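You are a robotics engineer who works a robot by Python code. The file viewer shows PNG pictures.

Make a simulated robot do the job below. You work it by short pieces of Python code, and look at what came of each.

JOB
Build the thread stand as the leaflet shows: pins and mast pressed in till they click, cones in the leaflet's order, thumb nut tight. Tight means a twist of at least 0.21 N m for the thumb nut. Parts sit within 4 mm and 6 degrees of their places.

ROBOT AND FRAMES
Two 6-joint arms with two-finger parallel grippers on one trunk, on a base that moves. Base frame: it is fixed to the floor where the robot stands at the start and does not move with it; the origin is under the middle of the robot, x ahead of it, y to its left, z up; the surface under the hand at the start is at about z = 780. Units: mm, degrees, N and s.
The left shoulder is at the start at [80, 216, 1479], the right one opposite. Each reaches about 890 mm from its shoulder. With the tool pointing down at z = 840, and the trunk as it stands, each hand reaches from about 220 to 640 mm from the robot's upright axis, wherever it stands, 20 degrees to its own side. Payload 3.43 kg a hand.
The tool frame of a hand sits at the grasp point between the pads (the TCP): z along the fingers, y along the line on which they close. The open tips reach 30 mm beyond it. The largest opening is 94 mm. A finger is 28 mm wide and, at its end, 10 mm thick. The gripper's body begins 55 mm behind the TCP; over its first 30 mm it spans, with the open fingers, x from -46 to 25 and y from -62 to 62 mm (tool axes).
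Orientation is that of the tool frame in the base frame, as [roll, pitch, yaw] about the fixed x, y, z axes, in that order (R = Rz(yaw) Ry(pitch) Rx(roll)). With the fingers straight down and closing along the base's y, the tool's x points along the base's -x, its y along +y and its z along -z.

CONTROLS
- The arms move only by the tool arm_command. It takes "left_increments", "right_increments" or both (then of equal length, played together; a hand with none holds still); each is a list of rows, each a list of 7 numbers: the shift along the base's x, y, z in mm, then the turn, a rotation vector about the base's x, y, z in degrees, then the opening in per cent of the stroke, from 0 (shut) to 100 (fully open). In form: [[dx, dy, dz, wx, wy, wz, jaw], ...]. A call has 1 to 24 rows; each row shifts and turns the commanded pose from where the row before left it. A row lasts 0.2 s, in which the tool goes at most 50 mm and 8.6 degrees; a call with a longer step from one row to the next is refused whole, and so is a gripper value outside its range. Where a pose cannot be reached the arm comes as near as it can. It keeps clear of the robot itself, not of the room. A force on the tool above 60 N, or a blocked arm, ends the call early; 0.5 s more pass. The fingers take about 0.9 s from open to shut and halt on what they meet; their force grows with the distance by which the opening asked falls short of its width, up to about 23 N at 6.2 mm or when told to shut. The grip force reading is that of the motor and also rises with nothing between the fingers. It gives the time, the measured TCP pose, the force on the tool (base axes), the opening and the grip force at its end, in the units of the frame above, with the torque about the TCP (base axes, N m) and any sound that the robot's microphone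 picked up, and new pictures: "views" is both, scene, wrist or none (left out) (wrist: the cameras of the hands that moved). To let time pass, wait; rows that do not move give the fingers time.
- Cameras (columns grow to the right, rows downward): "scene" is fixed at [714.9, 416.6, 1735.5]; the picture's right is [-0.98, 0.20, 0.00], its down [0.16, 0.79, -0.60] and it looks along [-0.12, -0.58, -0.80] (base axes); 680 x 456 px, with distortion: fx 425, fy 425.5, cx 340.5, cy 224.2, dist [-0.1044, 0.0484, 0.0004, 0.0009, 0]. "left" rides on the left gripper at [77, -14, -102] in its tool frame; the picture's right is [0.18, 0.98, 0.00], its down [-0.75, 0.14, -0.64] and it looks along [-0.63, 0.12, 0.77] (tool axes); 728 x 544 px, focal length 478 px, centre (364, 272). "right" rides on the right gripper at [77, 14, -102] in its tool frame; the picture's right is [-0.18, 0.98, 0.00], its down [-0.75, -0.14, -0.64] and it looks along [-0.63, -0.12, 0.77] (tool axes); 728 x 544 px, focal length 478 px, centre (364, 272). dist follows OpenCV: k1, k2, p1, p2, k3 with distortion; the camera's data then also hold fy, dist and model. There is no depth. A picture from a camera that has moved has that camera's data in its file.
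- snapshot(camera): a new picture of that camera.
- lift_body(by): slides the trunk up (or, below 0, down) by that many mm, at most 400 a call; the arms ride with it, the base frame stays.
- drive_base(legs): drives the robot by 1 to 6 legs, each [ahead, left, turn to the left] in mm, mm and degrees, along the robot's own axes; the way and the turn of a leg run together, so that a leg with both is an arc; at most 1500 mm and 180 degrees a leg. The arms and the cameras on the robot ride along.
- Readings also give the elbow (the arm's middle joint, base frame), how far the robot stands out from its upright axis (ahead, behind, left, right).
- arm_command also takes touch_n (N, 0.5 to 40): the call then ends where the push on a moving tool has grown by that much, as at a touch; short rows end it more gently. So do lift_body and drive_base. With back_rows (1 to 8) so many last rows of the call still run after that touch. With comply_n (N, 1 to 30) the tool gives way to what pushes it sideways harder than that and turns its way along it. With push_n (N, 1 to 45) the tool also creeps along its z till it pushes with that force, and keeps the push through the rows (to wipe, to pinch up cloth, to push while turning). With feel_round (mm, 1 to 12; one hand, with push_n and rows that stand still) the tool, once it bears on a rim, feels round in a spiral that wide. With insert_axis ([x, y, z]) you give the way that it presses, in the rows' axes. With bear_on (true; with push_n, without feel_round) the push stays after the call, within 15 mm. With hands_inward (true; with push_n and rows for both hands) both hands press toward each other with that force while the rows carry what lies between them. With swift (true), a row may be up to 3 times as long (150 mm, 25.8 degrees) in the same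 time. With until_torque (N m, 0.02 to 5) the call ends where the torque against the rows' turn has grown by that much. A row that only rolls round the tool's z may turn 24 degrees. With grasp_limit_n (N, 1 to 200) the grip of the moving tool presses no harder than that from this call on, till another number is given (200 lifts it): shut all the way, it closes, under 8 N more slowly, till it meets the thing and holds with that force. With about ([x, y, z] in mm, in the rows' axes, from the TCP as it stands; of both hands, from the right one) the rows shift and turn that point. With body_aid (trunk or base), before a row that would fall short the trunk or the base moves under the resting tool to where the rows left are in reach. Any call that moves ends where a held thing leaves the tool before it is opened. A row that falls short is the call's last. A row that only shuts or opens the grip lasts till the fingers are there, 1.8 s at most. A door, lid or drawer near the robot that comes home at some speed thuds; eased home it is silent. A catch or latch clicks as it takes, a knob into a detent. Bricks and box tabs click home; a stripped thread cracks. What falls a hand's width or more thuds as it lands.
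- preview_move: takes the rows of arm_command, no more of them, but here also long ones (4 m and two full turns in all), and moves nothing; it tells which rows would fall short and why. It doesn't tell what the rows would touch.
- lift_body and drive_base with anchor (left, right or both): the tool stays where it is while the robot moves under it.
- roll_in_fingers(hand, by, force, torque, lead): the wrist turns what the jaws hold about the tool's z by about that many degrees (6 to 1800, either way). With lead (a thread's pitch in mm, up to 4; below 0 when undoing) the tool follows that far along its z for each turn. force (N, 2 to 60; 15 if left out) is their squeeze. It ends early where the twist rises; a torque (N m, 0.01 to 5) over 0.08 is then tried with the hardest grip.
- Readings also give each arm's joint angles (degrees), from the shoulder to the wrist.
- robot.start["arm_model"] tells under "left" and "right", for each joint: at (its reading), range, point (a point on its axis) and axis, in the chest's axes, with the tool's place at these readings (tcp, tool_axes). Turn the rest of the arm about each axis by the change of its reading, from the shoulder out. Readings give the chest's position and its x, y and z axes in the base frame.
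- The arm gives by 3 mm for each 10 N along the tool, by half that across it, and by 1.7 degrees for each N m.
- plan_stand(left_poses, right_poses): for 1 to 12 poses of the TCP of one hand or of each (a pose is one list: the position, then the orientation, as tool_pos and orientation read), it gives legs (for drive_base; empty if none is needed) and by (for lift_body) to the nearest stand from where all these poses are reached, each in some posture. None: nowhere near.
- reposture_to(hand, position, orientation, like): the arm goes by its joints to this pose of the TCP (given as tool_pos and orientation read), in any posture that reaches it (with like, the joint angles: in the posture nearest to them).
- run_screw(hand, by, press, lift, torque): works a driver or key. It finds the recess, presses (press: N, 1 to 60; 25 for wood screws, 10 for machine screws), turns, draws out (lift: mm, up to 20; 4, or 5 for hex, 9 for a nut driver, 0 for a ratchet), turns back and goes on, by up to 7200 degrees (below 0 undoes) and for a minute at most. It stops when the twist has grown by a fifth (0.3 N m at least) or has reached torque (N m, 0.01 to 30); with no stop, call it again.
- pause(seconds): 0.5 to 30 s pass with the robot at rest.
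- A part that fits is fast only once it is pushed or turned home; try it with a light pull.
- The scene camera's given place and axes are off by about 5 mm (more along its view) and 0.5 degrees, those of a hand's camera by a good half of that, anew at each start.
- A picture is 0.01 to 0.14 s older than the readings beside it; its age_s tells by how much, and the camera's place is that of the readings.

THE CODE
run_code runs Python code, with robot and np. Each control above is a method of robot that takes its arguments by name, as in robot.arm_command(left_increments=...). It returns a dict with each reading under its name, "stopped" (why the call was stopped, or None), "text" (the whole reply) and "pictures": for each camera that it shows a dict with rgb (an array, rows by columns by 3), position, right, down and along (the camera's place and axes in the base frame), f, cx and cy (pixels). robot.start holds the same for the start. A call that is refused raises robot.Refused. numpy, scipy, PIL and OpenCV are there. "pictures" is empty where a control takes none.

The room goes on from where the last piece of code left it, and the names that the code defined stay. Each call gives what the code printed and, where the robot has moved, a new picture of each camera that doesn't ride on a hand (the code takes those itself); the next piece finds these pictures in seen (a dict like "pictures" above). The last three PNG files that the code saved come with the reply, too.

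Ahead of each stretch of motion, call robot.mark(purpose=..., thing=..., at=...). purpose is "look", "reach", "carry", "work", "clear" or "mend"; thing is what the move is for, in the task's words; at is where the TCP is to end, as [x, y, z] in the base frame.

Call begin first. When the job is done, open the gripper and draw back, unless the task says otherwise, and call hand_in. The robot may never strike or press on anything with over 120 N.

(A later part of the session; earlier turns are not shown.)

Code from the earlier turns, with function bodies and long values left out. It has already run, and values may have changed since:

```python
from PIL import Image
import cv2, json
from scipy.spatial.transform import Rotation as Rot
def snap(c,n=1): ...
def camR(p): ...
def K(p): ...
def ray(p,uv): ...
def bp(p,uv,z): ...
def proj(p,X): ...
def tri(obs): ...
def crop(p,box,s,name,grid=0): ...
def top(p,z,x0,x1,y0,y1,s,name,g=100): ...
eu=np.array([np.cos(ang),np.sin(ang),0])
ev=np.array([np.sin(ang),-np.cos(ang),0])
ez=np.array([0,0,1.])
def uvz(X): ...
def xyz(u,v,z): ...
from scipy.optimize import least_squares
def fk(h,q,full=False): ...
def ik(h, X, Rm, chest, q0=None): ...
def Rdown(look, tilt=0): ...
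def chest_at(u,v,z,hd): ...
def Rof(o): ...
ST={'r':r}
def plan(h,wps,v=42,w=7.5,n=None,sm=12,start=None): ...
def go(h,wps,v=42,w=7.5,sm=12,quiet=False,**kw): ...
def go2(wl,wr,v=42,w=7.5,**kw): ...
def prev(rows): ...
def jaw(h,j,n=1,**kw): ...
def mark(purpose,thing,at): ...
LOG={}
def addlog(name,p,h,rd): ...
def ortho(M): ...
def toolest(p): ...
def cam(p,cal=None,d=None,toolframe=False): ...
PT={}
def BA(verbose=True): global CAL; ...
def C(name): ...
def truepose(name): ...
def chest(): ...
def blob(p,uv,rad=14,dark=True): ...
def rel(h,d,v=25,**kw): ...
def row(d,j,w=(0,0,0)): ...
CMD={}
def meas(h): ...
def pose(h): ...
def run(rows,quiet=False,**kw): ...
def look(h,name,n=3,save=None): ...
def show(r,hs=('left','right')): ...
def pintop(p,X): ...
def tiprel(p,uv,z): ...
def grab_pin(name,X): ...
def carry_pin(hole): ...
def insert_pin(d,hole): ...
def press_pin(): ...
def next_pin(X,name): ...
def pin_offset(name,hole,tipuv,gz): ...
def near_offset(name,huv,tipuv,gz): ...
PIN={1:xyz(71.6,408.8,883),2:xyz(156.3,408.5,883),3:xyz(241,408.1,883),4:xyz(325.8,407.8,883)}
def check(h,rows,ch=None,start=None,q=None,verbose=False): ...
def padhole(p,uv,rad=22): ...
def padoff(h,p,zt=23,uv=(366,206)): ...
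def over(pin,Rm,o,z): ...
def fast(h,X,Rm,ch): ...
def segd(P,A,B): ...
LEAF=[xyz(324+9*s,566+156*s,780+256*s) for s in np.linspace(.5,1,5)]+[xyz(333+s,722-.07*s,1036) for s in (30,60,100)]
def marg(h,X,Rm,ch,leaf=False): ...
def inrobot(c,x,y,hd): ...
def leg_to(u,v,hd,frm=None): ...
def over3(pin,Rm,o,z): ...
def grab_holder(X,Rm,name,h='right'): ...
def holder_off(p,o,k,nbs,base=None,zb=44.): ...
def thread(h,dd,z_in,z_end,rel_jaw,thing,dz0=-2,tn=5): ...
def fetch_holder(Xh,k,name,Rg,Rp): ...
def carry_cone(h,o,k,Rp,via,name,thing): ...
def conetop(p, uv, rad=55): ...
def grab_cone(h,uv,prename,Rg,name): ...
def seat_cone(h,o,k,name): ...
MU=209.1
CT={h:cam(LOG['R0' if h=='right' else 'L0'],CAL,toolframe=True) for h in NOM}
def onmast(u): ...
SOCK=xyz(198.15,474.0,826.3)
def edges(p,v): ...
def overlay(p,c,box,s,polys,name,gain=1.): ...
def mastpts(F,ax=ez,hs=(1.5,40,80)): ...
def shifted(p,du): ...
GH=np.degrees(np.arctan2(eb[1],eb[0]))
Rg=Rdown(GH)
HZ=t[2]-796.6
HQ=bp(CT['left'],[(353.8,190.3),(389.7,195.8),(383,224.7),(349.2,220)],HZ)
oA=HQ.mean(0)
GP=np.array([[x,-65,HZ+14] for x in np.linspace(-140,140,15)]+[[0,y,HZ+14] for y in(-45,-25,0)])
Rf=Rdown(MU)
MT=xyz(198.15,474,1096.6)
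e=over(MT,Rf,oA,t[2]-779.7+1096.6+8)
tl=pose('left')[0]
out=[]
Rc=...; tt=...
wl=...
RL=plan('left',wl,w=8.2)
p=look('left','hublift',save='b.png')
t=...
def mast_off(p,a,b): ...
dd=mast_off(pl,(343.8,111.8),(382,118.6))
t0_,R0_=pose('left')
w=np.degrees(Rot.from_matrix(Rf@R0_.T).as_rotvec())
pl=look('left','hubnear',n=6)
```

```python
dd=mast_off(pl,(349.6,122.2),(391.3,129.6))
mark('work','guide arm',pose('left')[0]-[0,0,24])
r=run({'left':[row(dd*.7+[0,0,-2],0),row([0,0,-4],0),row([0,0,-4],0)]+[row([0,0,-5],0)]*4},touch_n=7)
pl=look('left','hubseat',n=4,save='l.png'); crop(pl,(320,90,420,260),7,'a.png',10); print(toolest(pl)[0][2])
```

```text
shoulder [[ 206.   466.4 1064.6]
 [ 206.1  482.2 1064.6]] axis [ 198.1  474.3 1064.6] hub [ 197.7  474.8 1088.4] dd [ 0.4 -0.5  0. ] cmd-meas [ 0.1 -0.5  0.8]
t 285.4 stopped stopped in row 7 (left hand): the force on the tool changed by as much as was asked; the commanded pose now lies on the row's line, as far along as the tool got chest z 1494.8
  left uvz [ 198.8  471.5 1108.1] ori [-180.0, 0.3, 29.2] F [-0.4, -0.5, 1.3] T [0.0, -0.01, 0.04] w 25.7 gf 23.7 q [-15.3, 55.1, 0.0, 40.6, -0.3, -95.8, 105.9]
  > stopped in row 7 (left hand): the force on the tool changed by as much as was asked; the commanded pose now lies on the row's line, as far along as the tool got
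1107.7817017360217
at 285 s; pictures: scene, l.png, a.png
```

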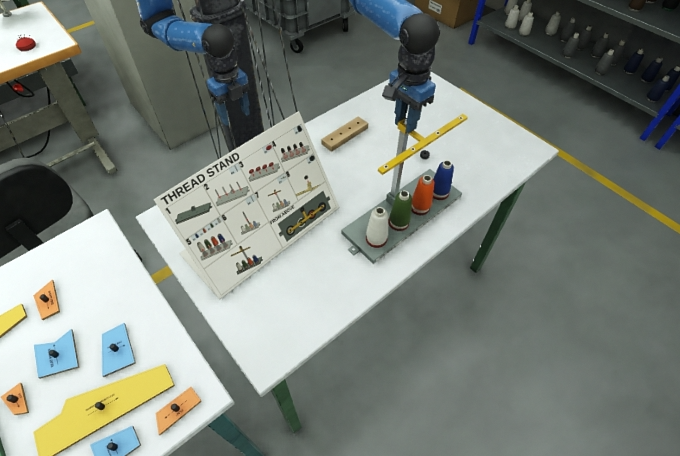

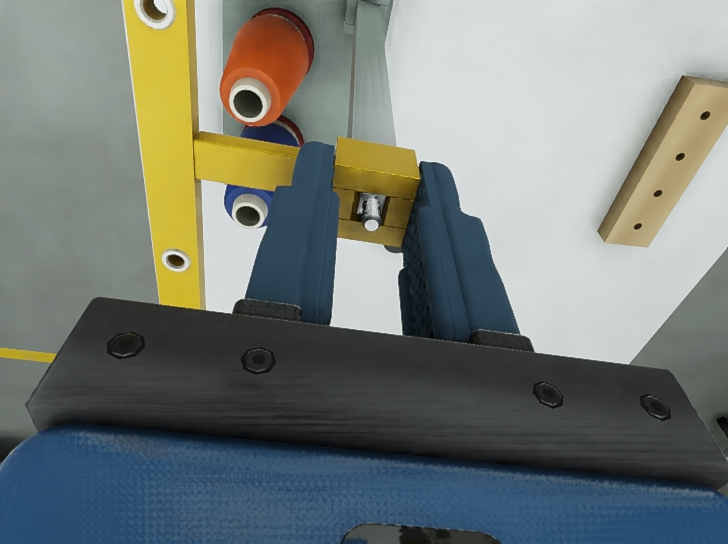

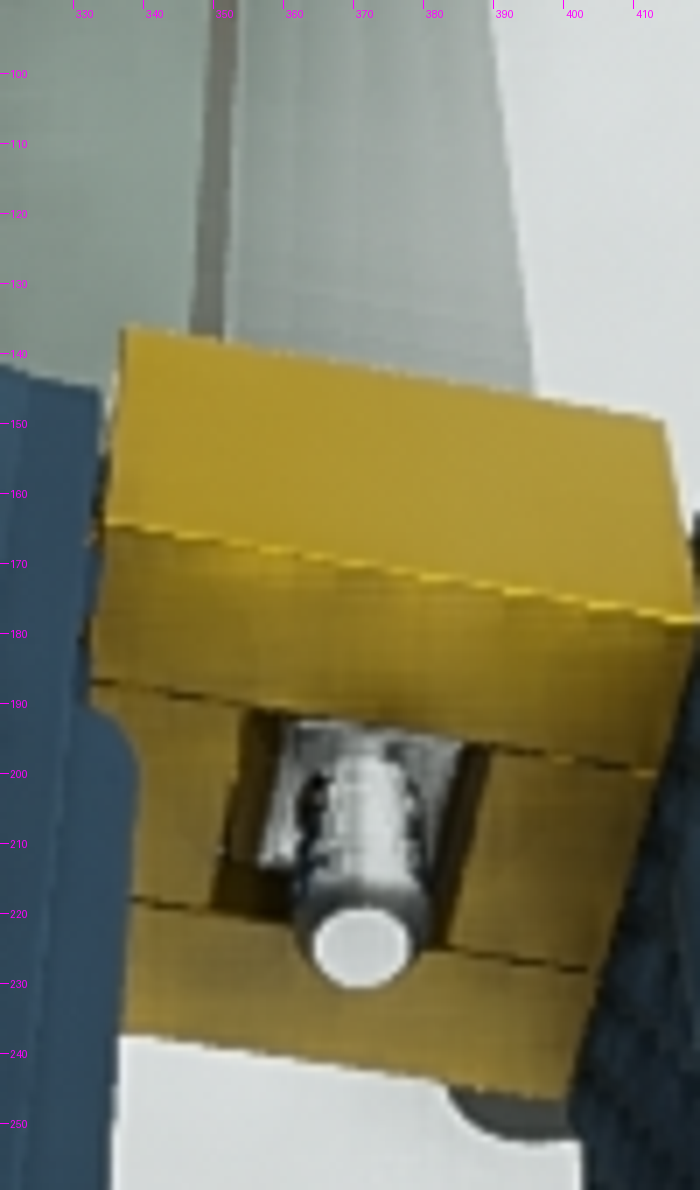

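```python
t,Rt=toolest(pl); STUD=t+Rt@bp(CT['left'],(371.2,225),14); print('stud',bp(CT['left'],(371.2,225),14),bp(CT['left'],(371.2,225),12),uvz(STUD))
mark('clear','guide arm',pose('left')[0]+[0,0,35])
r=jaw('left',44); CMD.pop('left'); pl=look('left','hubrel',save='a.png')
nut=PT['nut'].copy(); print('nut',uvz(nut),uvz(bp(cam(LOG['hublift']),(548,123),792.9)))
tl=pose('left')[0]
wl=[(tl+[0,0,36],Rf,46,25),(xyz(95,500,1138),Rf,50),(xyz(0,540,1060),Rf,52),(np.array([nut[0],nut[1],950]),Rf,52)]
RL=plan('left',wl); assert check('left',RL)
mark('reach','thumb nut',[nut[0],nut[1],814])
r=run({'left':RL})
ST['r']=robot.lift_body(by=-88); CMD.clear(); show(ST['r'])
pl=look('left','nutpre',save='l.png'); crop(pl,(310,70,430,190),7,'b.png',10)
```

```text
stud [-1.   0.7 14. ] [ 0.3  0.4 12. ] [ 198.1  472.8 1093.8]
t 286.3 stopped None chest z 1494.8
  left uvz [ 199.1  470.9 1107.4] ori [-179.9, 0.3, 29.2] F [0.1, -0.2, -0.3] T [0.0, -0.04, 0.02] w 41.7 gf 0.0 q [-15.4, 55.3, 0.0, 40.2, -0.3, -95.5, 105.9]
nut [-20.6 550.2 792.9] [-20.6 547.8 792.9]
left rows 11 max step 41 ik err 0.0 min elbow r 381 min elbow z 1206 wrist -111 elbow 42..72 J7 85..106
t 289.1 stopped None chest z 1494.8
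  left uvz [-20.5 552.1 951.4] ori [180.0, -0.3, 29.3] F [-0.2, 0.5, -0.4] T [0.02, 0.02, -0.03] w 48.8 gf 0.1 q [5.5, 31.4, 0.0, 56.3, 0.2, -87.7, 85.1]
t 290.8 stopped None chest z 1406.7
  left uvz [-21.3 552.1 861.6] ori [180.0, -0.3, 29.3] F [0.2, -0.2, 0.0] T [0.0, -0.01, 0.03] w 48.8 gf 0.1 q [5.5, 31.5, 0.0, 56.1, 0.2, -87.6, 85.1]
  right uvz [435.3 882.3 913.2] ori [-179.7, 0.1, -60.9] F [-0.4, 0.1, 0.0] T [0.0, -0.03, 0.02] w 56.7 gf 0.2 q [-6.3, -22.9, 0.0, 130.3, -0.2, -107.3, 5.8]
at 291 s; pictures: scene, a.png, l.png, b.png
```

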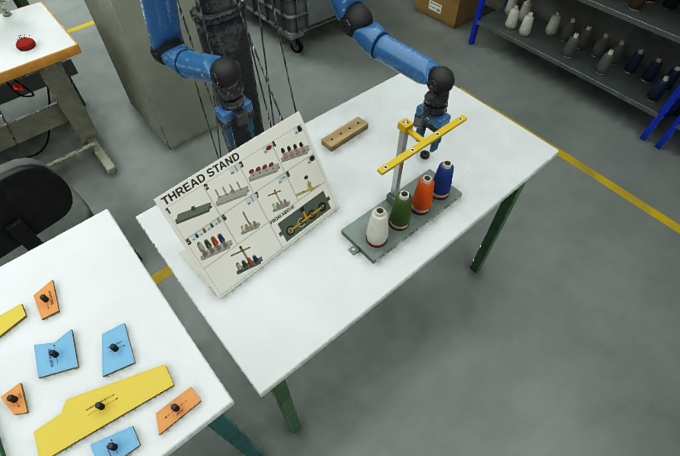

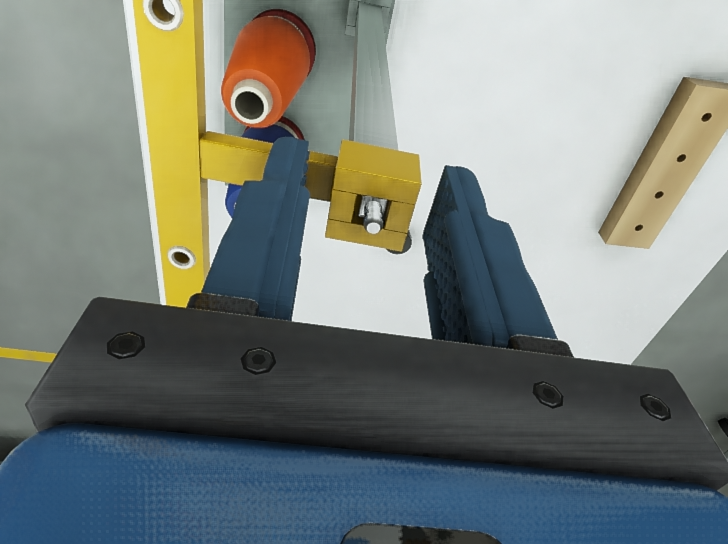

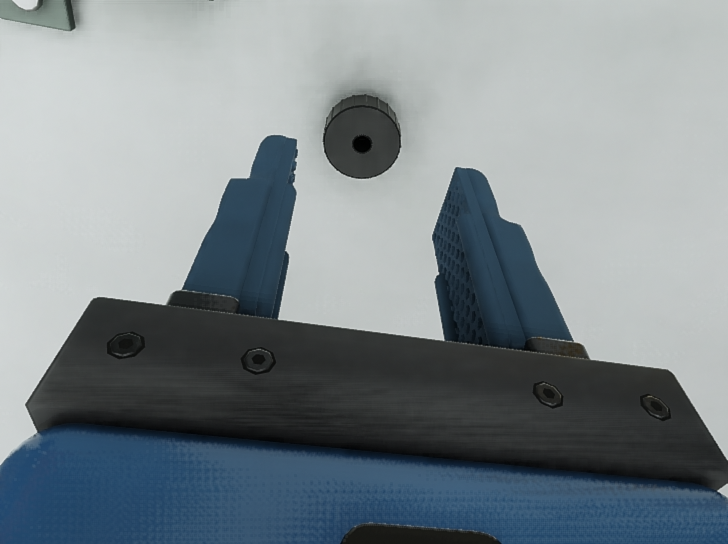

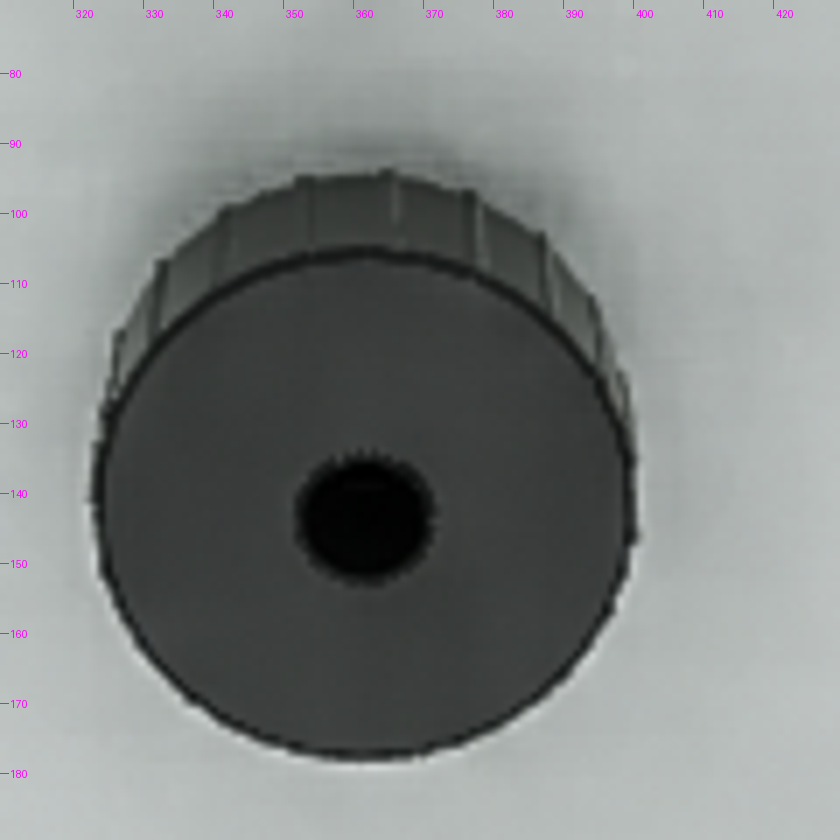

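```python
c=cam(pl); huv=blob(pl,(362,143),15); print(huv)
for z in (789,791,793): print(z,uvz(bp(c,huv[0],z)),uvz(bp(c,(362,105.3),z)),uvz(bp(c,(361,178),z)),'bottom',uvz(bp(c,(362,94.5),777)))
print('tri',[ (uvz(X),e) for X,e in [tri([(c,huv[0]),(cam(LOG['hublift']),blob(LOG['hublift'],(548,123),10)[0]),(C('r5'),(321.5,208))])]])
X=bp(c,huv[0],791.3); tgt=np.array([X[0],X[1],813.])
r=go('left',[(tgt+[0,0,16],Rf,48),(tgt,None,44,12)],v=25,quiet=True)
pl=look('left','nutat'); t,Rt=toolest(pl); u2=blob(pl,proj(cam(pl),X),18); o=Rt.T@(bp(cam(pl),u2[0],791.3)-t); print('before closing',u2,o,uvz(t))
```

```text
((np.float64(361.7425373134328), np.float64(143.55597014925374)), np.float64(18.47236308621676))
789 [-23.2 550.5 789. ] [ -8.2 547.8 789. ] [-38.2 553.  789. ] bottom [ -8.4 547.9 777. ]
791 [-22.3 550.4 791. ] [ -7.5 547.7 791. ] [-37.1 552.8 791. ] bottom [ -8.4 547.9 777. ]
793 [-21.4 550.2 793. ] [ -6.7 547.6 793. ] [-36.1 552.6 793. ] bottom [ -8.4 547.9 777. ]
tri [(array([-20.5, 549.3, 795. ]), [0.69, 0.42, 0.46])]
before closing ((np.float64(361.592), np.float64(209.904)), np.float64(21.850968611841584)) [-1.3 -2.2 22. ] [-21.4 552.5 813.3]
at 292 s; pictures: scene
```

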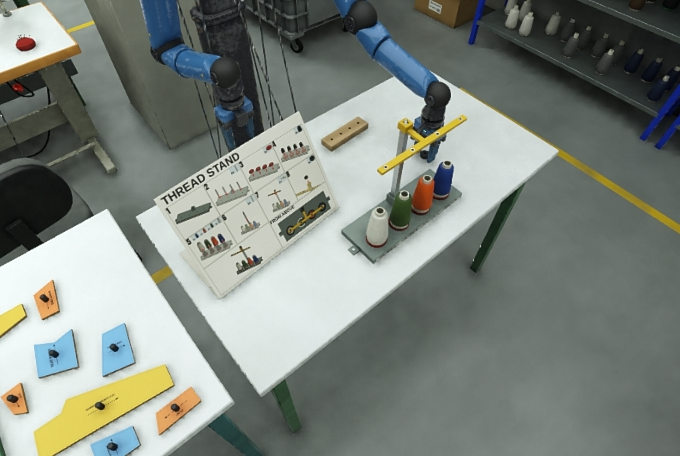

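```python
o=Rt.T@(bp(cam(pl),u2[0],789.3)-t); print(o)
r=run({'left':[row(Rt@np.array([o[0],o[1],0])*.9+[0,0,-.5],42)]},quiet=True)
r=jaw('left',0)
pl=look('left','nutgrip',save='l.png'); t,Rt=toolest(pl); nuv=blob(pl,(368,205),20); NZ=t[2]-789.3; oN=bp(CT['left'],nuv[0],NZ); print(nuv,oN,uvz(t)); crop(pl,(310,130,430,260),7,'a.png',10)
```

```text
[-2.6 -2.  24. ]
t 293.8 stopped None chest z 1406.7
  left uvz [-25.6 551.6 812.4] ori [179.8, 0.0, 28.8] F [0.1, 0.5, -0.3] T [0.0, 0.02, 0.01] w 28.2 gf 22.9 q [5.9, 35.5, 0.0, 39.9, 0.0, -75.4, 84.3]
((np.float64(373.39285714285717), np.float64(202.63520408163265)), np.float64(22.34076770248023)) [ 1.   1.1 23.6] [-25.6 551.4 812.9]
at 294 s; pictures: scene, l.png, a.png
```

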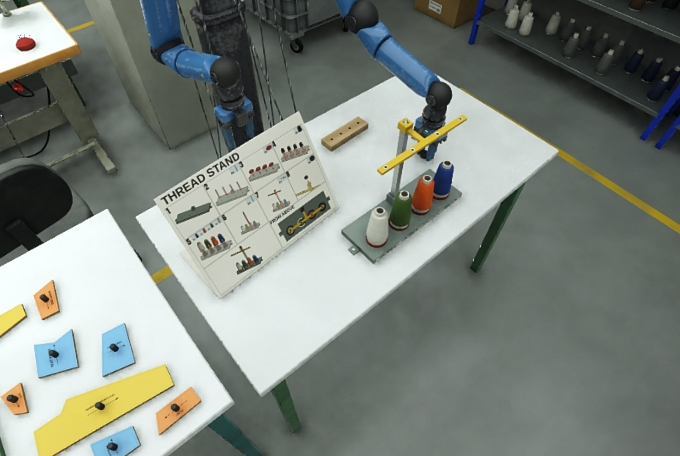

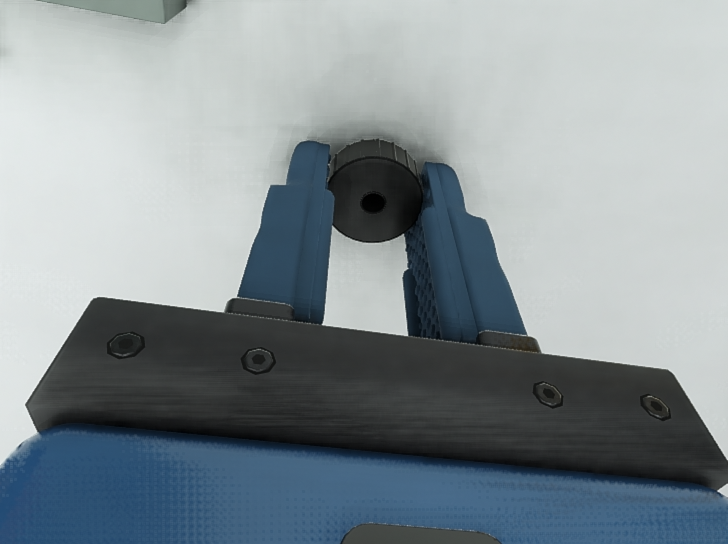

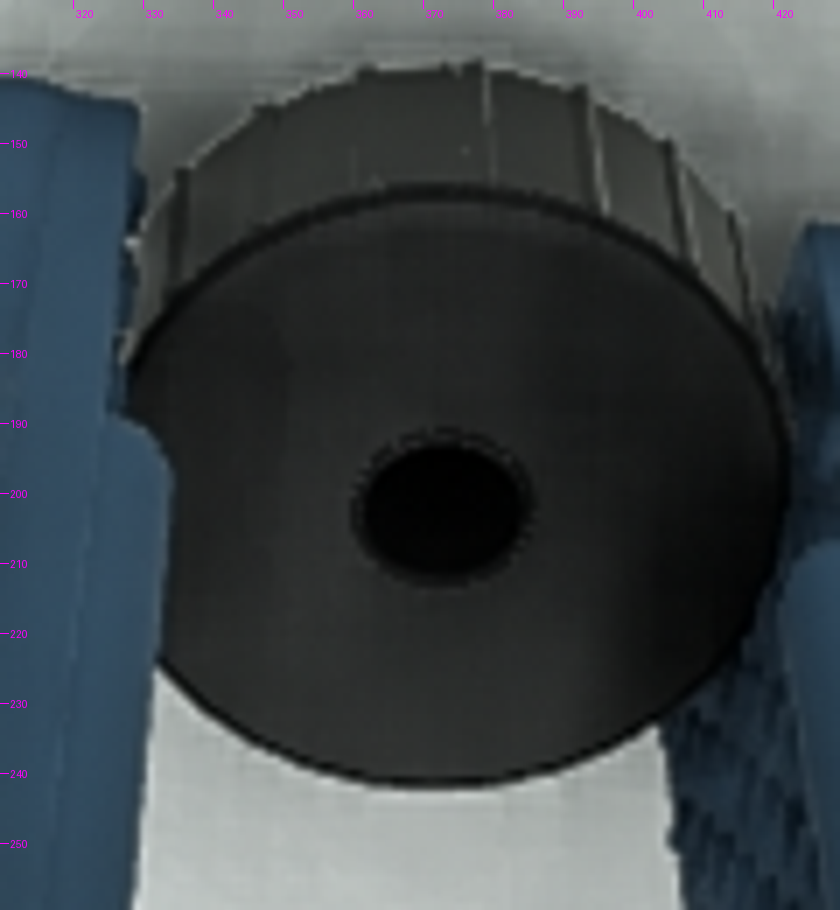

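```python
def rimpts(p,c0,r0,r1,angs,asp=.88):
    g=cv2.GaussianBlur(p['rgb'].astype(np.float32).mean(2),(0,0),.6); pts=[]
    for a in np.radians(angs):
        rs=np.arange(r0,r1,.2); xs=c0[0]+rs*np.cos(a); ys=c0[1]+rs*np.sin(a)*asp
        v=cv2.remap(g,xs[None].astype(np.float32),ys[None].astype(np.float32),cv2.INTER_CUBIC)[0]; i=np.gradient(v).argmax(); pts.append((xs[i],ys[i]))
    return np.array(pts)
def fitcirc(P):
    s=least_squares(lambda x:np.hypot(P[:,0]-x[0],P[:,1]-x[1])-x[2],[*P[:,:2].mean(0),15],loss='soft_l1',f_scale=.1); return s.x,np.abs(s.fun).mean()
for nm,c0,r0,r1,angs,asp in(('nutpre',(361.5,141.5),33,45,np.arange(5,180,7),.93),('nutat',(361,207),42,56,np.arange(10,175,7),.86),('nutgrip',(372.5,199),43,56,np.arange(55,140,5),.86)):
    p=LOG[nm]; t,Rt=toolest(p); P=rimpts(p,c0,r0,r1,angs,asp)
    print(nm,'tcp z',round(t[2],1),[(z,np.round(fitcirc(bp(CT['left'],P,t[2]-z))[0],2).tolist()) for z in(787,789,791,793)])
t,Rt=toolest(LOG['nutgrip'])
print('bottom edge',bp(CT['left'],[(370,139.2),(352,143.2),(386,139.8),(400,146)],t[2]-777),'top edge',[bp(CT['left'],(373,156),t[2]-z) for z in(789,791)])
print(fitcirc(bp(CT['left'],[(370,139.2),(352,143.2),(386,139.8),(400,146.5),(340,150.5),(411,157)],t[2]-777)))
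```

```text
nutpre tcp z 861.9 [(787, [-3.86, -1.77, 15.5]), (789, [-2.95, -1.94, 15.33]), (791, [-2.04, -2.11, 15.15]), (793, [-1.13, -2.27, 14.98])]
nutat tcp z 813.3 [(787, [-4.08, -1.83, 15.76]), (789, [-2.83, -2.06, 15.52]), (791, [-1.57, -2.28, 15.28]), (793, [-0.32, -2.51, 15.03])]
nutgrip tcp z 812.9 [(787, [-0.61, 1.17, 15.52]), (789, [0.6, 0.89, 15.28]), (791, [1.81, 0.62, 15.04]), (793, [3.01, 0.34, 14.81])]
bottom edge [[15.9 -2.7 35.9]
 [13.6 -8.  35.9]
 [16.6  2.2 35.9]
 [15.4  7.  35.9]] top edge [array([16.3, -2.1, 23.9]), array([17.2, -2.3, 21.9])]
(array([ 1.1,  0.9, 15.3]), np.float64(0.07674882794352111))
at 294 s; pictures: none, as the robot has not moved
```

```python
import inspect
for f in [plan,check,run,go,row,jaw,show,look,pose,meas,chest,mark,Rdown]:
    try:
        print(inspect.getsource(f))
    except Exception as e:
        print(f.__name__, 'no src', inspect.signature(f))
print(uvz(meas('left')[0]), chest())
print(ST['r']['text'])
```

```text
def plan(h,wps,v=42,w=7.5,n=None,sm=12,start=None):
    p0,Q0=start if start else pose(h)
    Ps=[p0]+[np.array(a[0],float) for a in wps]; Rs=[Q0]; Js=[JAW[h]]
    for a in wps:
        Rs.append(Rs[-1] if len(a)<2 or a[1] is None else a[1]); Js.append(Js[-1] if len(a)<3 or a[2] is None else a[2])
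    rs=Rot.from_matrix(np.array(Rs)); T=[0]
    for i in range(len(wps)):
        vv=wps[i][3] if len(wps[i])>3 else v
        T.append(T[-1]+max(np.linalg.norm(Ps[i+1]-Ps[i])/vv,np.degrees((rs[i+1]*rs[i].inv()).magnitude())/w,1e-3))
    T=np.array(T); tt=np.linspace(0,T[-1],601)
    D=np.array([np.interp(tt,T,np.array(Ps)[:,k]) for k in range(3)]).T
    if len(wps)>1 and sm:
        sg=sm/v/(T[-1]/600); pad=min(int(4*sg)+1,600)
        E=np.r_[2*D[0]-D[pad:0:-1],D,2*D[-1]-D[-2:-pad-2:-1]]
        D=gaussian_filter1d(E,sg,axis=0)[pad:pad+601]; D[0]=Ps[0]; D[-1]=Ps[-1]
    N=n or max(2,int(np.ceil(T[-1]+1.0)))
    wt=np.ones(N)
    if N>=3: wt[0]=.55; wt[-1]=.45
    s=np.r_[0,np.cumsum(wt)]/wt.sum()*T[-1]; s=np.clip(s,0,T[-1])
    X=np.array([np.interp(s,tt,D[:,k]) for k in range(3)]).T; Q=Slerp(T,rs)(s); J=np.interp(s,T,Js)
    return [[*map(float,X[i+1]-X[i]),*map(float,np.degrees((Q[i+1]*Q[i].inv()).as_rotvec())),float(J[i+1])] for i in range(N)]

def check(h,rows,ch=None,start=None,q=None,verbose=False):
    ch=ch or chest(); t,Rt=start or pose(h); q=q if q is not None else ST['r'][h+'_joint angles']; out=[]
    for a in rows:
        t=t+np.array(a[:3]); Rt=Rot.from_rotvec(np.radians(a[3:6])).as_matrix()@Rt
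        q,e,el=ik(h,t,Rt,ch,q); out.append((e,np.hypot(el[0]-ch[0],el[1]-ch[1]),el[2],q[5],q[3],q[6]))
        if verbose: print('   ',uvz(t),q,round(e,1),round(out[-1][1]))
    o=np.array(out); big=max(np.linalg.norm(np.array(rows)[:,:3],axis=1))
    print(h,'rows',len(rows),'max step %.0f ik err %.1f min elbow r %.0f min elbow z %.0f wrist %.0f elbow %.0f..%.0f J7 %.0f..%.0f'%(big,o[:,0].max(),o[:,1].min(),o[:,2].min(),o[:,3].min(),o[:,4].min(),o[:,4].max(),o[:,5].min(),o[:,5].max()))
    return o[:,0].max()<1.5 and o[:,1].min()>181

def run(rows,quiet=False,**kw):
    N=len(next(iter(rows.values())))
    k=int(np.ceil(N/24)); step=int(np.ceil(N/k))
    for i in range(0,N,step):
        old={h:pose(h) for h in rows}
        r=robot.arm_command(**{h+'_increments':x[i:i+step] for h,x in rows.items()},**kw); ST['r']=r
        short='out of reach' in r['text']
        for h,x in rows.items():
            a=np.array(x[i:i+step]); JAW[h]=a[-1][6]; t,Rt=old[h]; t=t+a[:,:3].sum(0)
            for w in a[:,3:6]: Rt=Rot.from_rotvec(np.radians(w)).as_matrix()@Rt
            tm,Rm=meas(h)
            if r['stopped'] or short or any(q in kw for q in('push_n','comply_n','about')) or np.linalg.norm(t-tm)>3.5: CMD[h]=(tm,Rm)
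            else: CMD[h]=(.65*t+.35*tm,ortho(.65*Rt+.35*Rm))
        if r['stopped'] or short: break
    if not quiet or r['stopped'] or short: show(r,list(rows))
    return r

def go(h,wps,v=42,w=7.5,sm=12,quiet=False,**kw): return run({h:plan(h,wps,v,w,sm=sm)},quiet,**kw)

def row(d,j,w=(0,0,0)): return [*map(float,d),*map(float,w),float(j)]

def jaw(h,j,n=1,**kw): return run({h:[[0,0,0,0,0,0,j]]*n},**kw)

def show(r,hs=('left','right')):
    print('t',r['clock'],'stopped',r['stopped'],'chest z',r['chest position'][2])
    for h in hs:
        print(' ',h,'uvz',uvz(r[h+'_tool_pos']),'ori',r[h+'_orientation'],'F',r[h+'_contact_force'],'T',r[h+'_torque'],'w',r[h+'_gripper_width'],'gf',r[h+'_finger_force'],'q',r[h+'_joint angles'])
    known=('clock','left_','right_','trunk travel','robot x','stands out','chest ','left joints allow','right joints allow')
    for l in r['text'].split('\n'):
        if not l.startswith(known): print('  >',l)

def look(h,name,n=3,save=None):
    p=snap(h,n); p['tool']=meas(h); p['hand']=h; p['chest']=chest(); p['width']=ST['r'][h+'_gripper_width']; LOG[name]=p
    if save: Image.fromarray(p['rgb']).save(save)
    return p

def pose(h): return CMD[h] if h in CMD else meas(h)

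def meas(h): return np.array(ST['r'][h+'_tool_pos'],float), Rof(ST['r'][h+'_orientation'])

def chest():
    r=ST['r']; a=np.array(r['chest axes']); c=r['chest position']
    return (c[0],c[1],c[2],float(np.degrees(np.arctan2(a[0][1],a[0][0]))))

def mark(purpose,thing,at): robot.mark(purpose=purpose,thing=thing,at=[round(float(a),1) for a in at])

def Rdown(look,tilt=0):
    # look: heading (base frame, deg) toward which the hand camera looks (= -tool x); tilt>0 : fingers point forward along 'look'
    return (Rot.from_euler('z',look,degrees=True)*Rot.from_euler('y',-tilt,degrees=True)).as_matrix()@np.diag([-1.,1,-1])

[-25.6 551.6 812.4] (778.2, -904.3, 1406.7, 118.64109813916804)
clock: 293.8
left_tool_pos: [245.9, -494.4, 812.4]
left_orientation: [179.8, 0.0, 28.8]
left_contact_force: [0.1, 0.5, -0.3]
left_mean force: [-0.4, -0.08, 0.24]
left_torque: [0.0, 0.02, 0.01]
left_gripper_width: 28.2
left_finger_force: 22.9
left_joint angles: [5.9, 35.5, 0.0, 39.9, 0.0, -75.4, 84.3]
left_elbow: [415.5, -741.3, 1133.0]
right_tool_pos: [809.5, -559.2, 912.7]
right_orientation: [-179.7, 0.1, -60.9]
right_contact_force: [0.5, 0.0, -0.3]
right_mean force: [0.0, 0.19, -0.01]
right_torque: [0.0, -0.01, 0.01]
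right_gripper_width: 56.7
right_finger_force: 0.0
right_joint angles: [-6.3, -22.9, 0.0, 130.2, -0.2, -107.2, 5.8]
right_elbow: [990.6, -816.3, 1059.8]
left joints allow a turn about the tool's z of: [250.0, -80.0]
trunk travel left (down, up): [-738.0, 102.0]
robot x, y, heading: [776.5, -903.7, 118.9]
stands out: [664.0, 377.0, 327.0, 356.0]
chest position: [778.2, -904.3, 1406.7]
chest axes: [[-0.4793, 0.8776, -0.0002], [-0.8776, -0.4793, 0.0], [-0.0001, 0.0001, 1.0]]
at 294 s; pictures: none, as the robot has not moved
```

```python
p=look('left','nut0',3,'/tmp/a.png')
s=snap('scene',3); Image.fromarray(s['rgb']).resize((1360,912),Image.LANCZOS).save('/tmp/b.png')
print(MT,uvz(MT),STUD,oN)
c=chest(); c2=(c[0],c[1],c[2]+88,c[3])
t,Rt=meas('left')
st=(t+[0,0,88],Rt)
tgt=MT.copy(); tgt[2]=1142; tgt[:2]-=(Rf@oN)[:2]
print(uvz(tgt))
rows=plan('left',[(xyz(0,540,1060),Rf,0),(xyz(95,500,1145),Rf,0),(tgt,Rf,0)],start=st)
check('left',rows,ch=c2,start=st,verbose=True)
print([ (k,uvz(PIN[k]) if len(PIN[k])==3 else PIN[k]) for k in PIN])
```

```text
[ 403.7 -317.8 1096.6] [ 198.2  474.  1096.6] [ 403.  -316.8 1093.8] [ 1.   1.1 23.6]
[ 197.2  472.9 1142. ]
    [-22.1 550.  922.1] [  5.5  33.7   0.   47.1  -0.  -81.   84.7] 0.0 391
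    [-15.8 547.1 961.7] [  4.8  32.3   0.   56.9  -0.  -89.3  85.5] 0.0 384
    [  -9.4  544.3 1001.2] [  4.1  32.2   0.   64.1  -0.  -96.4  86.3] 0.0 382
    [  -2.9  541.3 1040.6] [   3.4   33.     0.    69.8   -0.  -102.8   87. ] 0.0 384
    [  14.8  533.8 1073. ] [   1.5   35.2    0.    71.9   -0.  -107.1   88.9] 0.0 388
    [  43.2  521.8 1098.6] [  -1.4   38.3    0.    71.    -0.  -109.3   91.8] 0.0 394
    [  71.7  509.8 1124.2] [  -4.2   41.9    0.    69.1   -0.  -111.    94.6] 0.0 400
    [ 102.7  498.2 1143.5] [  -7.1   45.5    0.    65.7   -0.  -111.3   97.5] 0.0 405
    [ 140.9  487.8 1143.7] [ -10.5   48.8    0.    59.4   -0.  -108.3  100.9] 0.0 406
    [ 179.7  477.5 1142.5] [ -13.8   53.     0.    51.    -0.  -104.   104.2] 0.0 408
    [ 197.2  472.9 1142. ] [ -15.2   55.4    0.    46.2   -0.  -101.6  105.7] 0.0 410
left rows 11 max step 40 ik err 0.0 min elbow r 382 min elbow z 1208 wrist -111 elbow 46..72 J7 85..106
[(1, array([ 71.6, 408.8, 883. ])), (2, array([156.3, 408.5, 883. ])), (3, array([241. , 408.1, 883. ])), (4, array([325.8, 407.8, 883. ]))]
at 294 s; pictures: a.png, b.png
```

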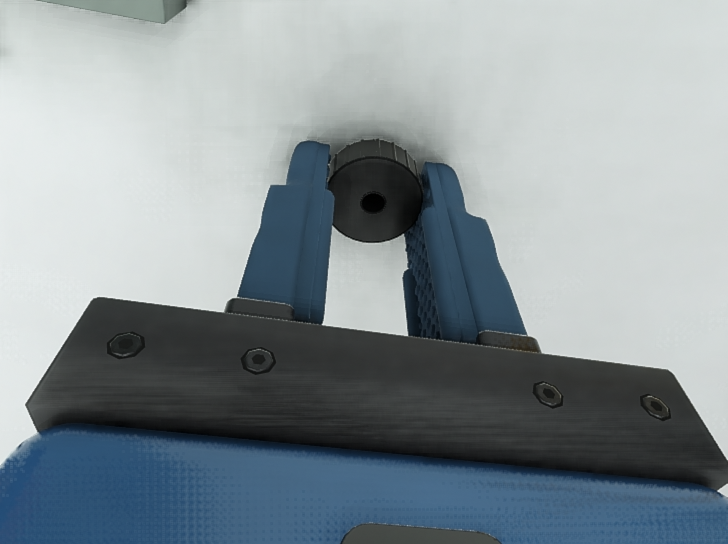

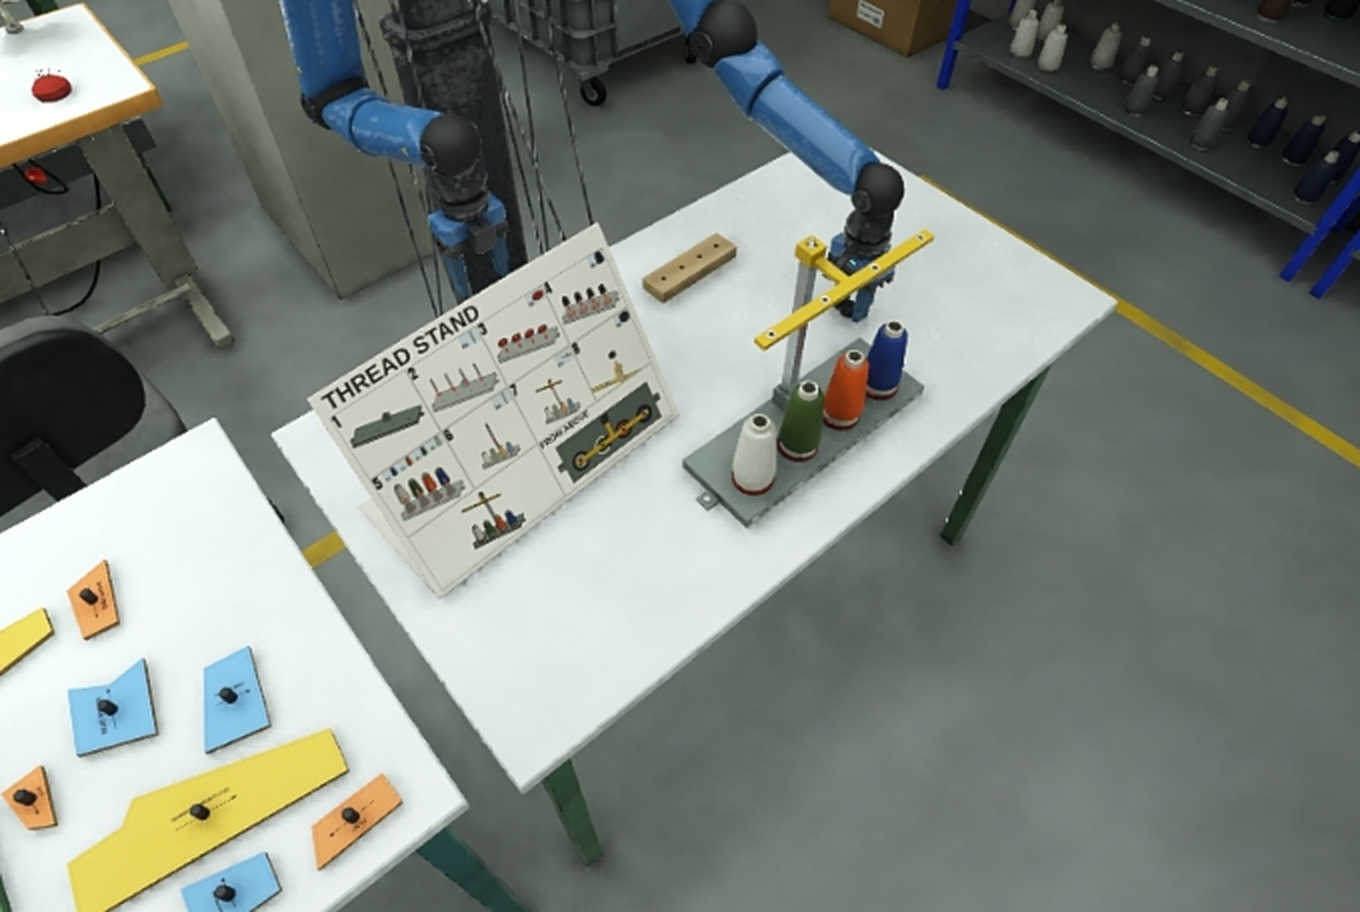

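```python
mark('carry','thumb nut',[tgt[0],tgt[1],1130])
ST['r']=robot.lift_body(by=88); CMD.clear(); show(ST['r'])
if ST['r']['stopped'] is None and ST['r']['left_gripper_width']>26:
    rows=plan('left',[(xyz(0,540,1060),Rf,0),(xyz(95,500,1145),Rf,0),(tgt,Rf,0)])
    if check('left',rows):
        r=run({'left':rows})
        p=look('left','nut1',4,'/tmp/a.png')
        crop(p,(280,60,470,260),5,'/tmp/b.png')
```

```text
t 295.5 stopped None chest z 1492.7
  left uvz [-25.1 549.9 899.6] ori [179.8, 0.1, 28.8] F [-0.3, 0.7, 0.1] T [-0.02, 0.0, 0.0] w 28.1 gf 22.9 q [5.9, 35.5, 0.0, 40.1, -0.1, -75.6, 84.3]
  right uvz [ 436.1  884.  1000.3] ori [-179.7, 0.1, -60.9] F [-0.5, 0.4, -0.3] T [0.0, 0.03, -0.01] w 56.7 gf 0.0 q [-6.3, -23.0, 0.0, 130.4, -0.2, -107.3, 5.8]
left rows 11 max step 40 ik err 0.0 min elbow r 381 min elbow z 1205 wrist -112 elbow 47..73 J7 85..106
t 298.2 stopped None chest z 1492.7
  left uvz [ 196.8  476.5 1141.3] ori [-179.7, 0.0, 29.2] F [0.5, -0.5, 0.4] T [0.0, 0.04, -0.01] w 28.1 gf 22.9 q [-15.2, 54.2, 0.0, 48.6, -0.2, -102.6, 105.8]
at 298 s; pictures: scene, a.png, b.png
```

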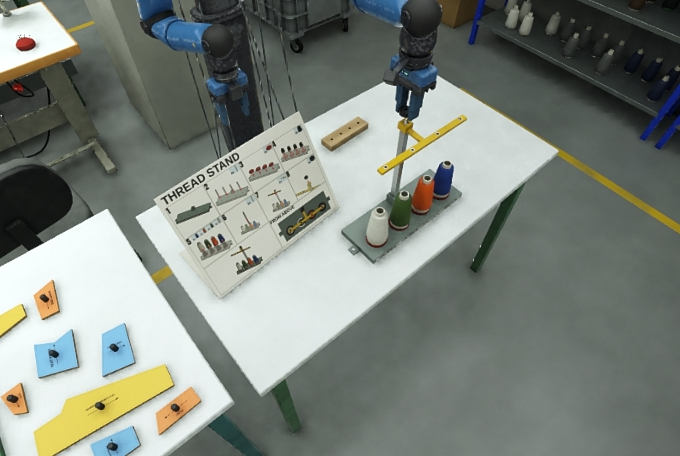

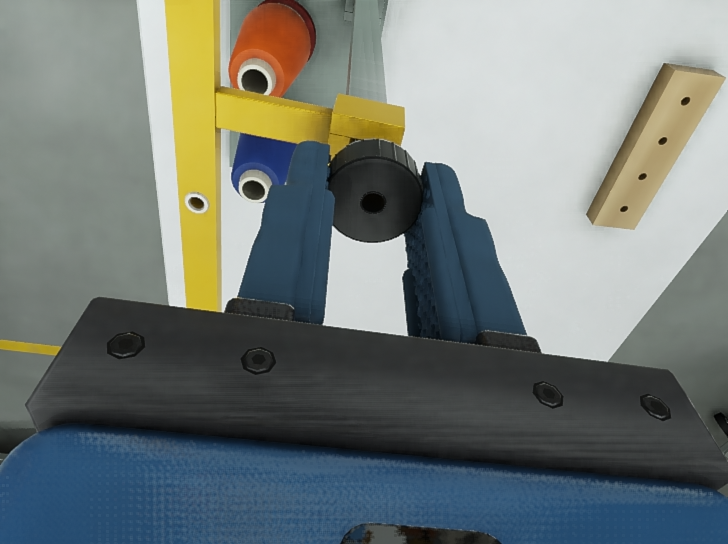

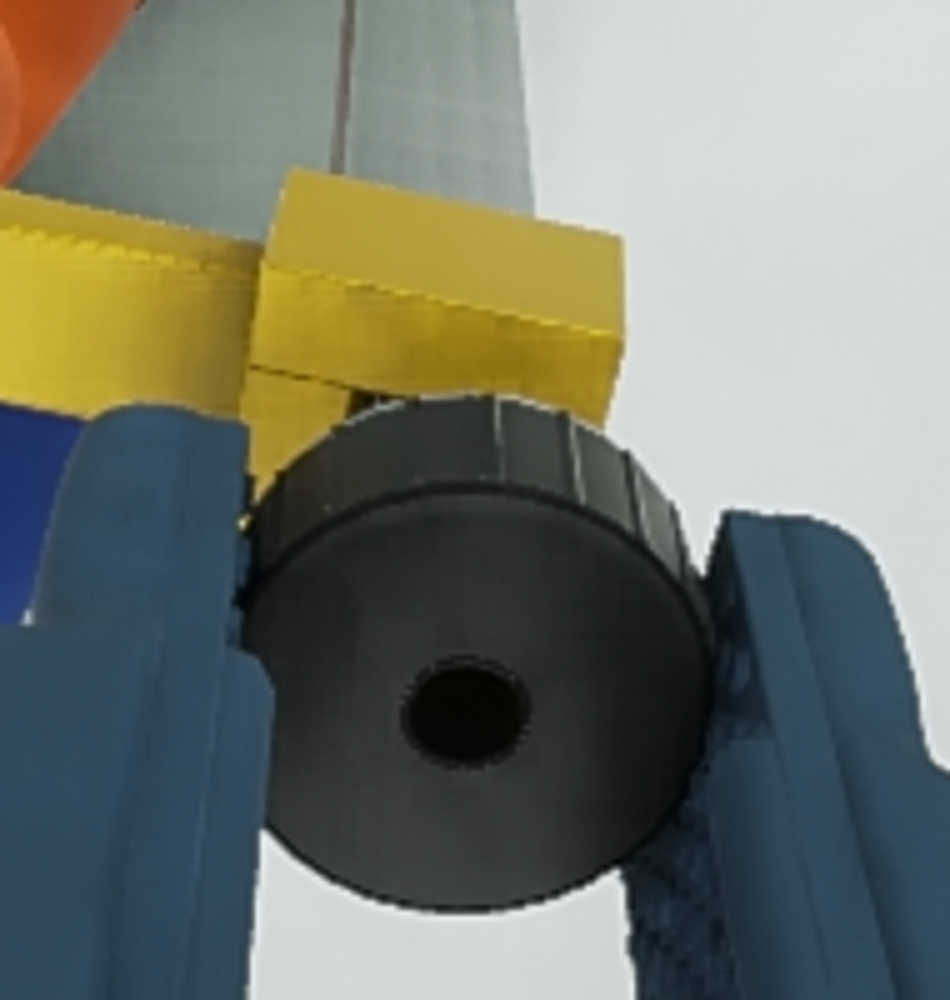

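```python
p=LOG['nut1']; c=cam(p)
pts=[(332.0,112.0),(404.0,127.6)]
for z in (1080,1082,1084,1086,1088):
    A=[uvz(bp(c,q,z)) for q in pts]; print(z,A,np.linalg.norm(A[0]-A[1]).round(1),(A[0]+A[1])/2)
pts2=[(338.2,93.2),(404.6,107.2)]
for z in (1060,1062,1064.6,1067):
    A=[uvz(bp(c,q,z)) for q in pts2]; print(z,A,np.linalg.norm(A[0]-A[1]).round(1),(A[0]+A[1])/2)
te=toolest(p); print(uvz(te[0]), uvz(te[0]+te[1]@oN))
for z in (1114,1116,1118,1120): print(z,uvz(bp(c,(372.8,202),z)))
s=snap('scene',6); crop(s,(380,95,440,150),14,'/tmp/b.png')
```

```text
1080 [array([ 208.7,  460.4, 1080. ]), array([ 207.9,  486.8, 1080. ])] 26.4 [ 208.3  473.6 1080. ]
1082 [array([ 209.5,  460.4, 1082. ]), array([ 208.7,  486.5, 1082. ])] 26.1 [ 209.1  473.4 1082. ]
1084 [array([ 210.3,  460.3, 1084. ]), array([ 209.5,  486.1, 1084. ])] 25.8 [ 209.9  473.2 1084. ]
1086 [array([ 211.1,  460.3, 1086. ]), array([ 210.3,  485.8, 1086. ])] 25.5 [ 210.7  473.1 1086. ]
1088 [array([ 211.9,  460.3, 1088. ]), array([ 211.1,  485.5, 1088. ])] 25.2 [ 211.5  472.9 1088. ]
1060 [array([ 208.6,  461.7, 1060. ]), array([ 208. ,  488.3, 1060. ])] 26.5 [ 208.3  475.  1060. ]
1062 [array([ 209.3,  461.7, 1062. ]), array([ 208.8,  488. , 1062. ])] 26.3 [ 209.   474.8 1062. ]
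1064.6 [array([ 210.2,  461.7, 1064.6]), array([ 209.7,  487.6, 1064.6])] 25.9 [ 209.9  474.6 1064.6]
1067 [array([ 211.1,  461.7, 1067. ]), array([ 210.5,  487.2, 1067. ])] 25.6 [ 210.8  474.4 1067. ]
[ 196.8  476.  1141.5] [ 197.7  477.  1118. ]
1114 [ 195.6  477.3 1114. ]
1116 [ 196.8  477.1 1116. ]
1118 [ 198.   476.8 1118. ]
1120 [ 199.2  476.5 1120. ]
at 298 s; pictures: b.png
```

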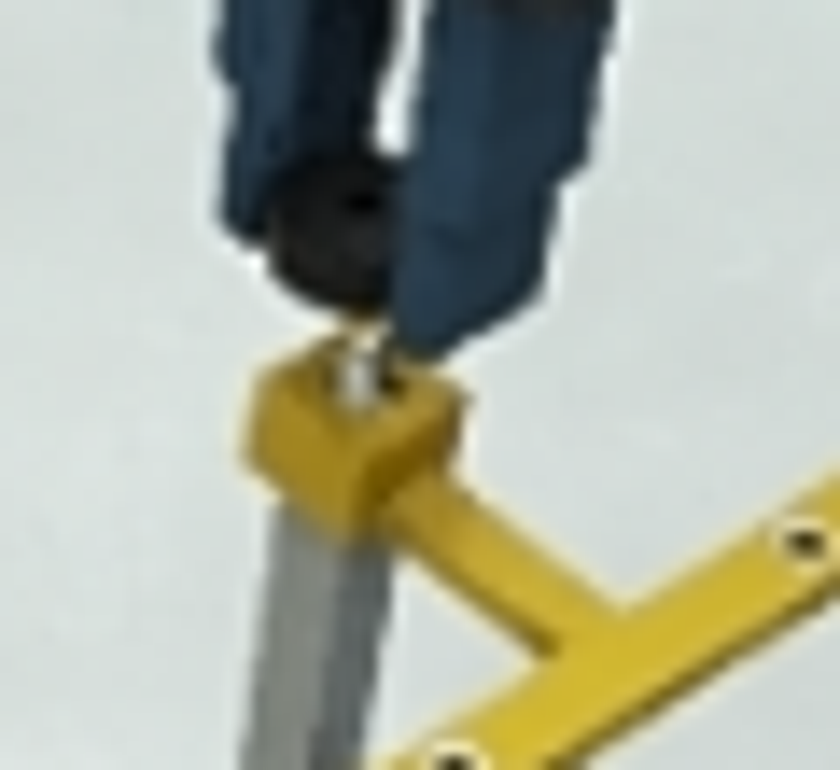

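```python
t,Rt=pose('left'); print(uvz(t))
d=-0.7*eu-2.2*ev-7.0*ez
w=np.degrees(Rot.from_matrix(Rf@meas('left')[1].T).as_rotvec())*0.6; print(w)
r=run({'left':[row(d*.6,0,w*.6),row(d*.4,0,w*.4)]})
p=look('left','nut2',4)
crop(p,(300,70,440,210),7,'/tmp/a.png',10)
te=toolest(p); print(uvz(te[0]), uvz(te[0]+te[1]@oN))
```

```text
[ 196.8  476.5 1141.3]
[-0.2 -0.1 -0.1]
t 298.9 stopped None chest z 1492.7
  left uvz [ 195.8  472.7 1134.3] ori [-179.8, 0.0, 29.2] F [0.5, 0.4, -0.1] T [0.0, 0.01, 0.02] w 28.1 gf 23.1 q [-15.0, 54.8, 0.0, 46.3, -0.2, -100.9, 105.7]
[ 195.8  472.2 1134.5] [ 196.8  473.2 1110.9]
at 299 s; pictures: scene, a.png
```

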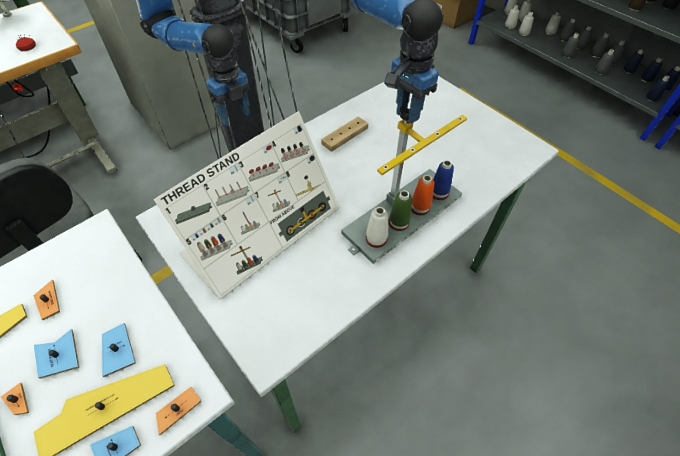

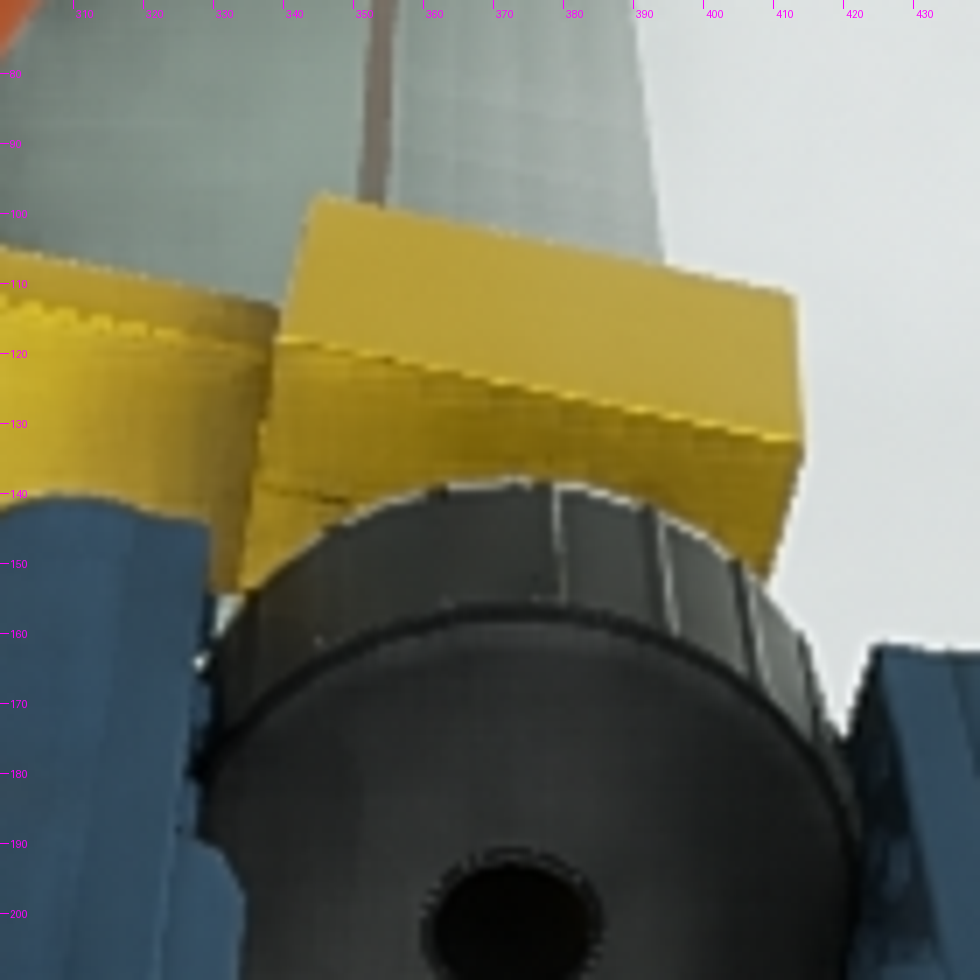

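```python
p=LOG['nut2']; c=cam(p)
f=lambda a:(300+a[0]/7-.5,70+a[1]/7-.5)
pts=[f((276,335)),f((805,443))]
for z in (1082,1084,1086):
    A=[uvz(bp(c,q,z)) for q in pts]; print(z,A,np.linalg.norm(A[0]-A[1]).round(1),(A[0]+A[1])/2)
pts2=[f((314,192)),f((795,294))]
for z in (1062,1064.6,1067):
    A=[uvz(bp(c,q,z)) for q in pts2]; print(z,A,np.linalg.norm(A[0]-A[1]).round(1),(A[0]+A[1])/2)
# mast edges on plane u=const
def onu(q,u):
    a=uvz(bp(c,q,1000.)); b=uvz(bp(c,q,1100.)); k=(u-a[0])/(b[0]-a[0]); return (a+k*(b-a)).round(1)
for u in (204,205):
    print(u,[onu(f(q),u) for q in [(386,200),(398,5),(662,255),(634,5)]])
for z in (1108,1110,1111,1112): print(z,uvz(bp(c,f((513,927)),z)))
# nut rim fit
rim=[f(q) for q in [(513,612),(420,625),(330,665),(260,715),(620,632),(720,680),(800,755),(850,850)]]
for z in (1108,1110,1112,1114):
    P=np.array([uvz(bp(c,q,z))[:2] for q in rim]); M=np.c_[2*P,np.ones(len(P))]; s_=np.linalg.lstsq(M,(P**2).sum(1),rcond=None)[0]
    print(z,s_[:2].round(1),np.sqrt(s_[2]+s_[:2]@s_[:2]).round(2))
```

```text
1082 [array([ 210.1,  459.1, 1082. ]), array([ 209.5,  485.5, 1082. ])] 26.4 [ 209.8  472.3 1082. ]
1084 [array([ 210.9,  459. , 1084. ]), array([ 210.4,  485.1, 1084. ])] 26.1 [ 210.6  472.1 1084. ]
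1086 [array([ 211.7,  459. , 1086. ]), array([ 211.2,  484.7, 1086. ])] 25.7 [ 211.4  471.8 1086. ]
1062 [array([ 210. ,  460.3, 1062. ]), array([ 209.4,  486.6, 1062. ])] 26.3 [ 209.7  473.4 1062. ]
1064.6 [array([ 210.9,  460.2, 1064.6]), array([ 210.4,  486.2, 1064.6])] 26.0 [ 210.6  473.2 1064.6]
1067 [array([ 211.8,  460.1, 1067. ]), array([ 211.2,  485.7, 1067. ])] 25.6 [ 211.5  472.9 1067. ]
204 [array([ 204. ,  464.9, 1044.5]), array([ 204. ,  465.1, 1008.5]), array([ 204. ,  481.3, 1044.9]), array([204. , 481.6, 998.4])]
205 [array([ 205. ,  464.8, 1047.3]), array([ 205. ,  465. , 1011.8]), array([ 205. ,  481. , 1047.7]), array([ 205. ,  481.3, 1001.9])]
1108 [ 195.3  473.3 1108. ]
1110 [ 196.5  473.1 1110. ]
1111 [ 197.1  472.9 1111. ]
1112 [ 197.7  472.8 1112. ]
1108 [195.1 473.3] 15.55
1110 [196.3 473. ] 15.31
1112 [197.5 472.7] 15.07
1114 [198.7 472.5] 14.84
at 299 s; pictures: none, as the robot has not moved
```

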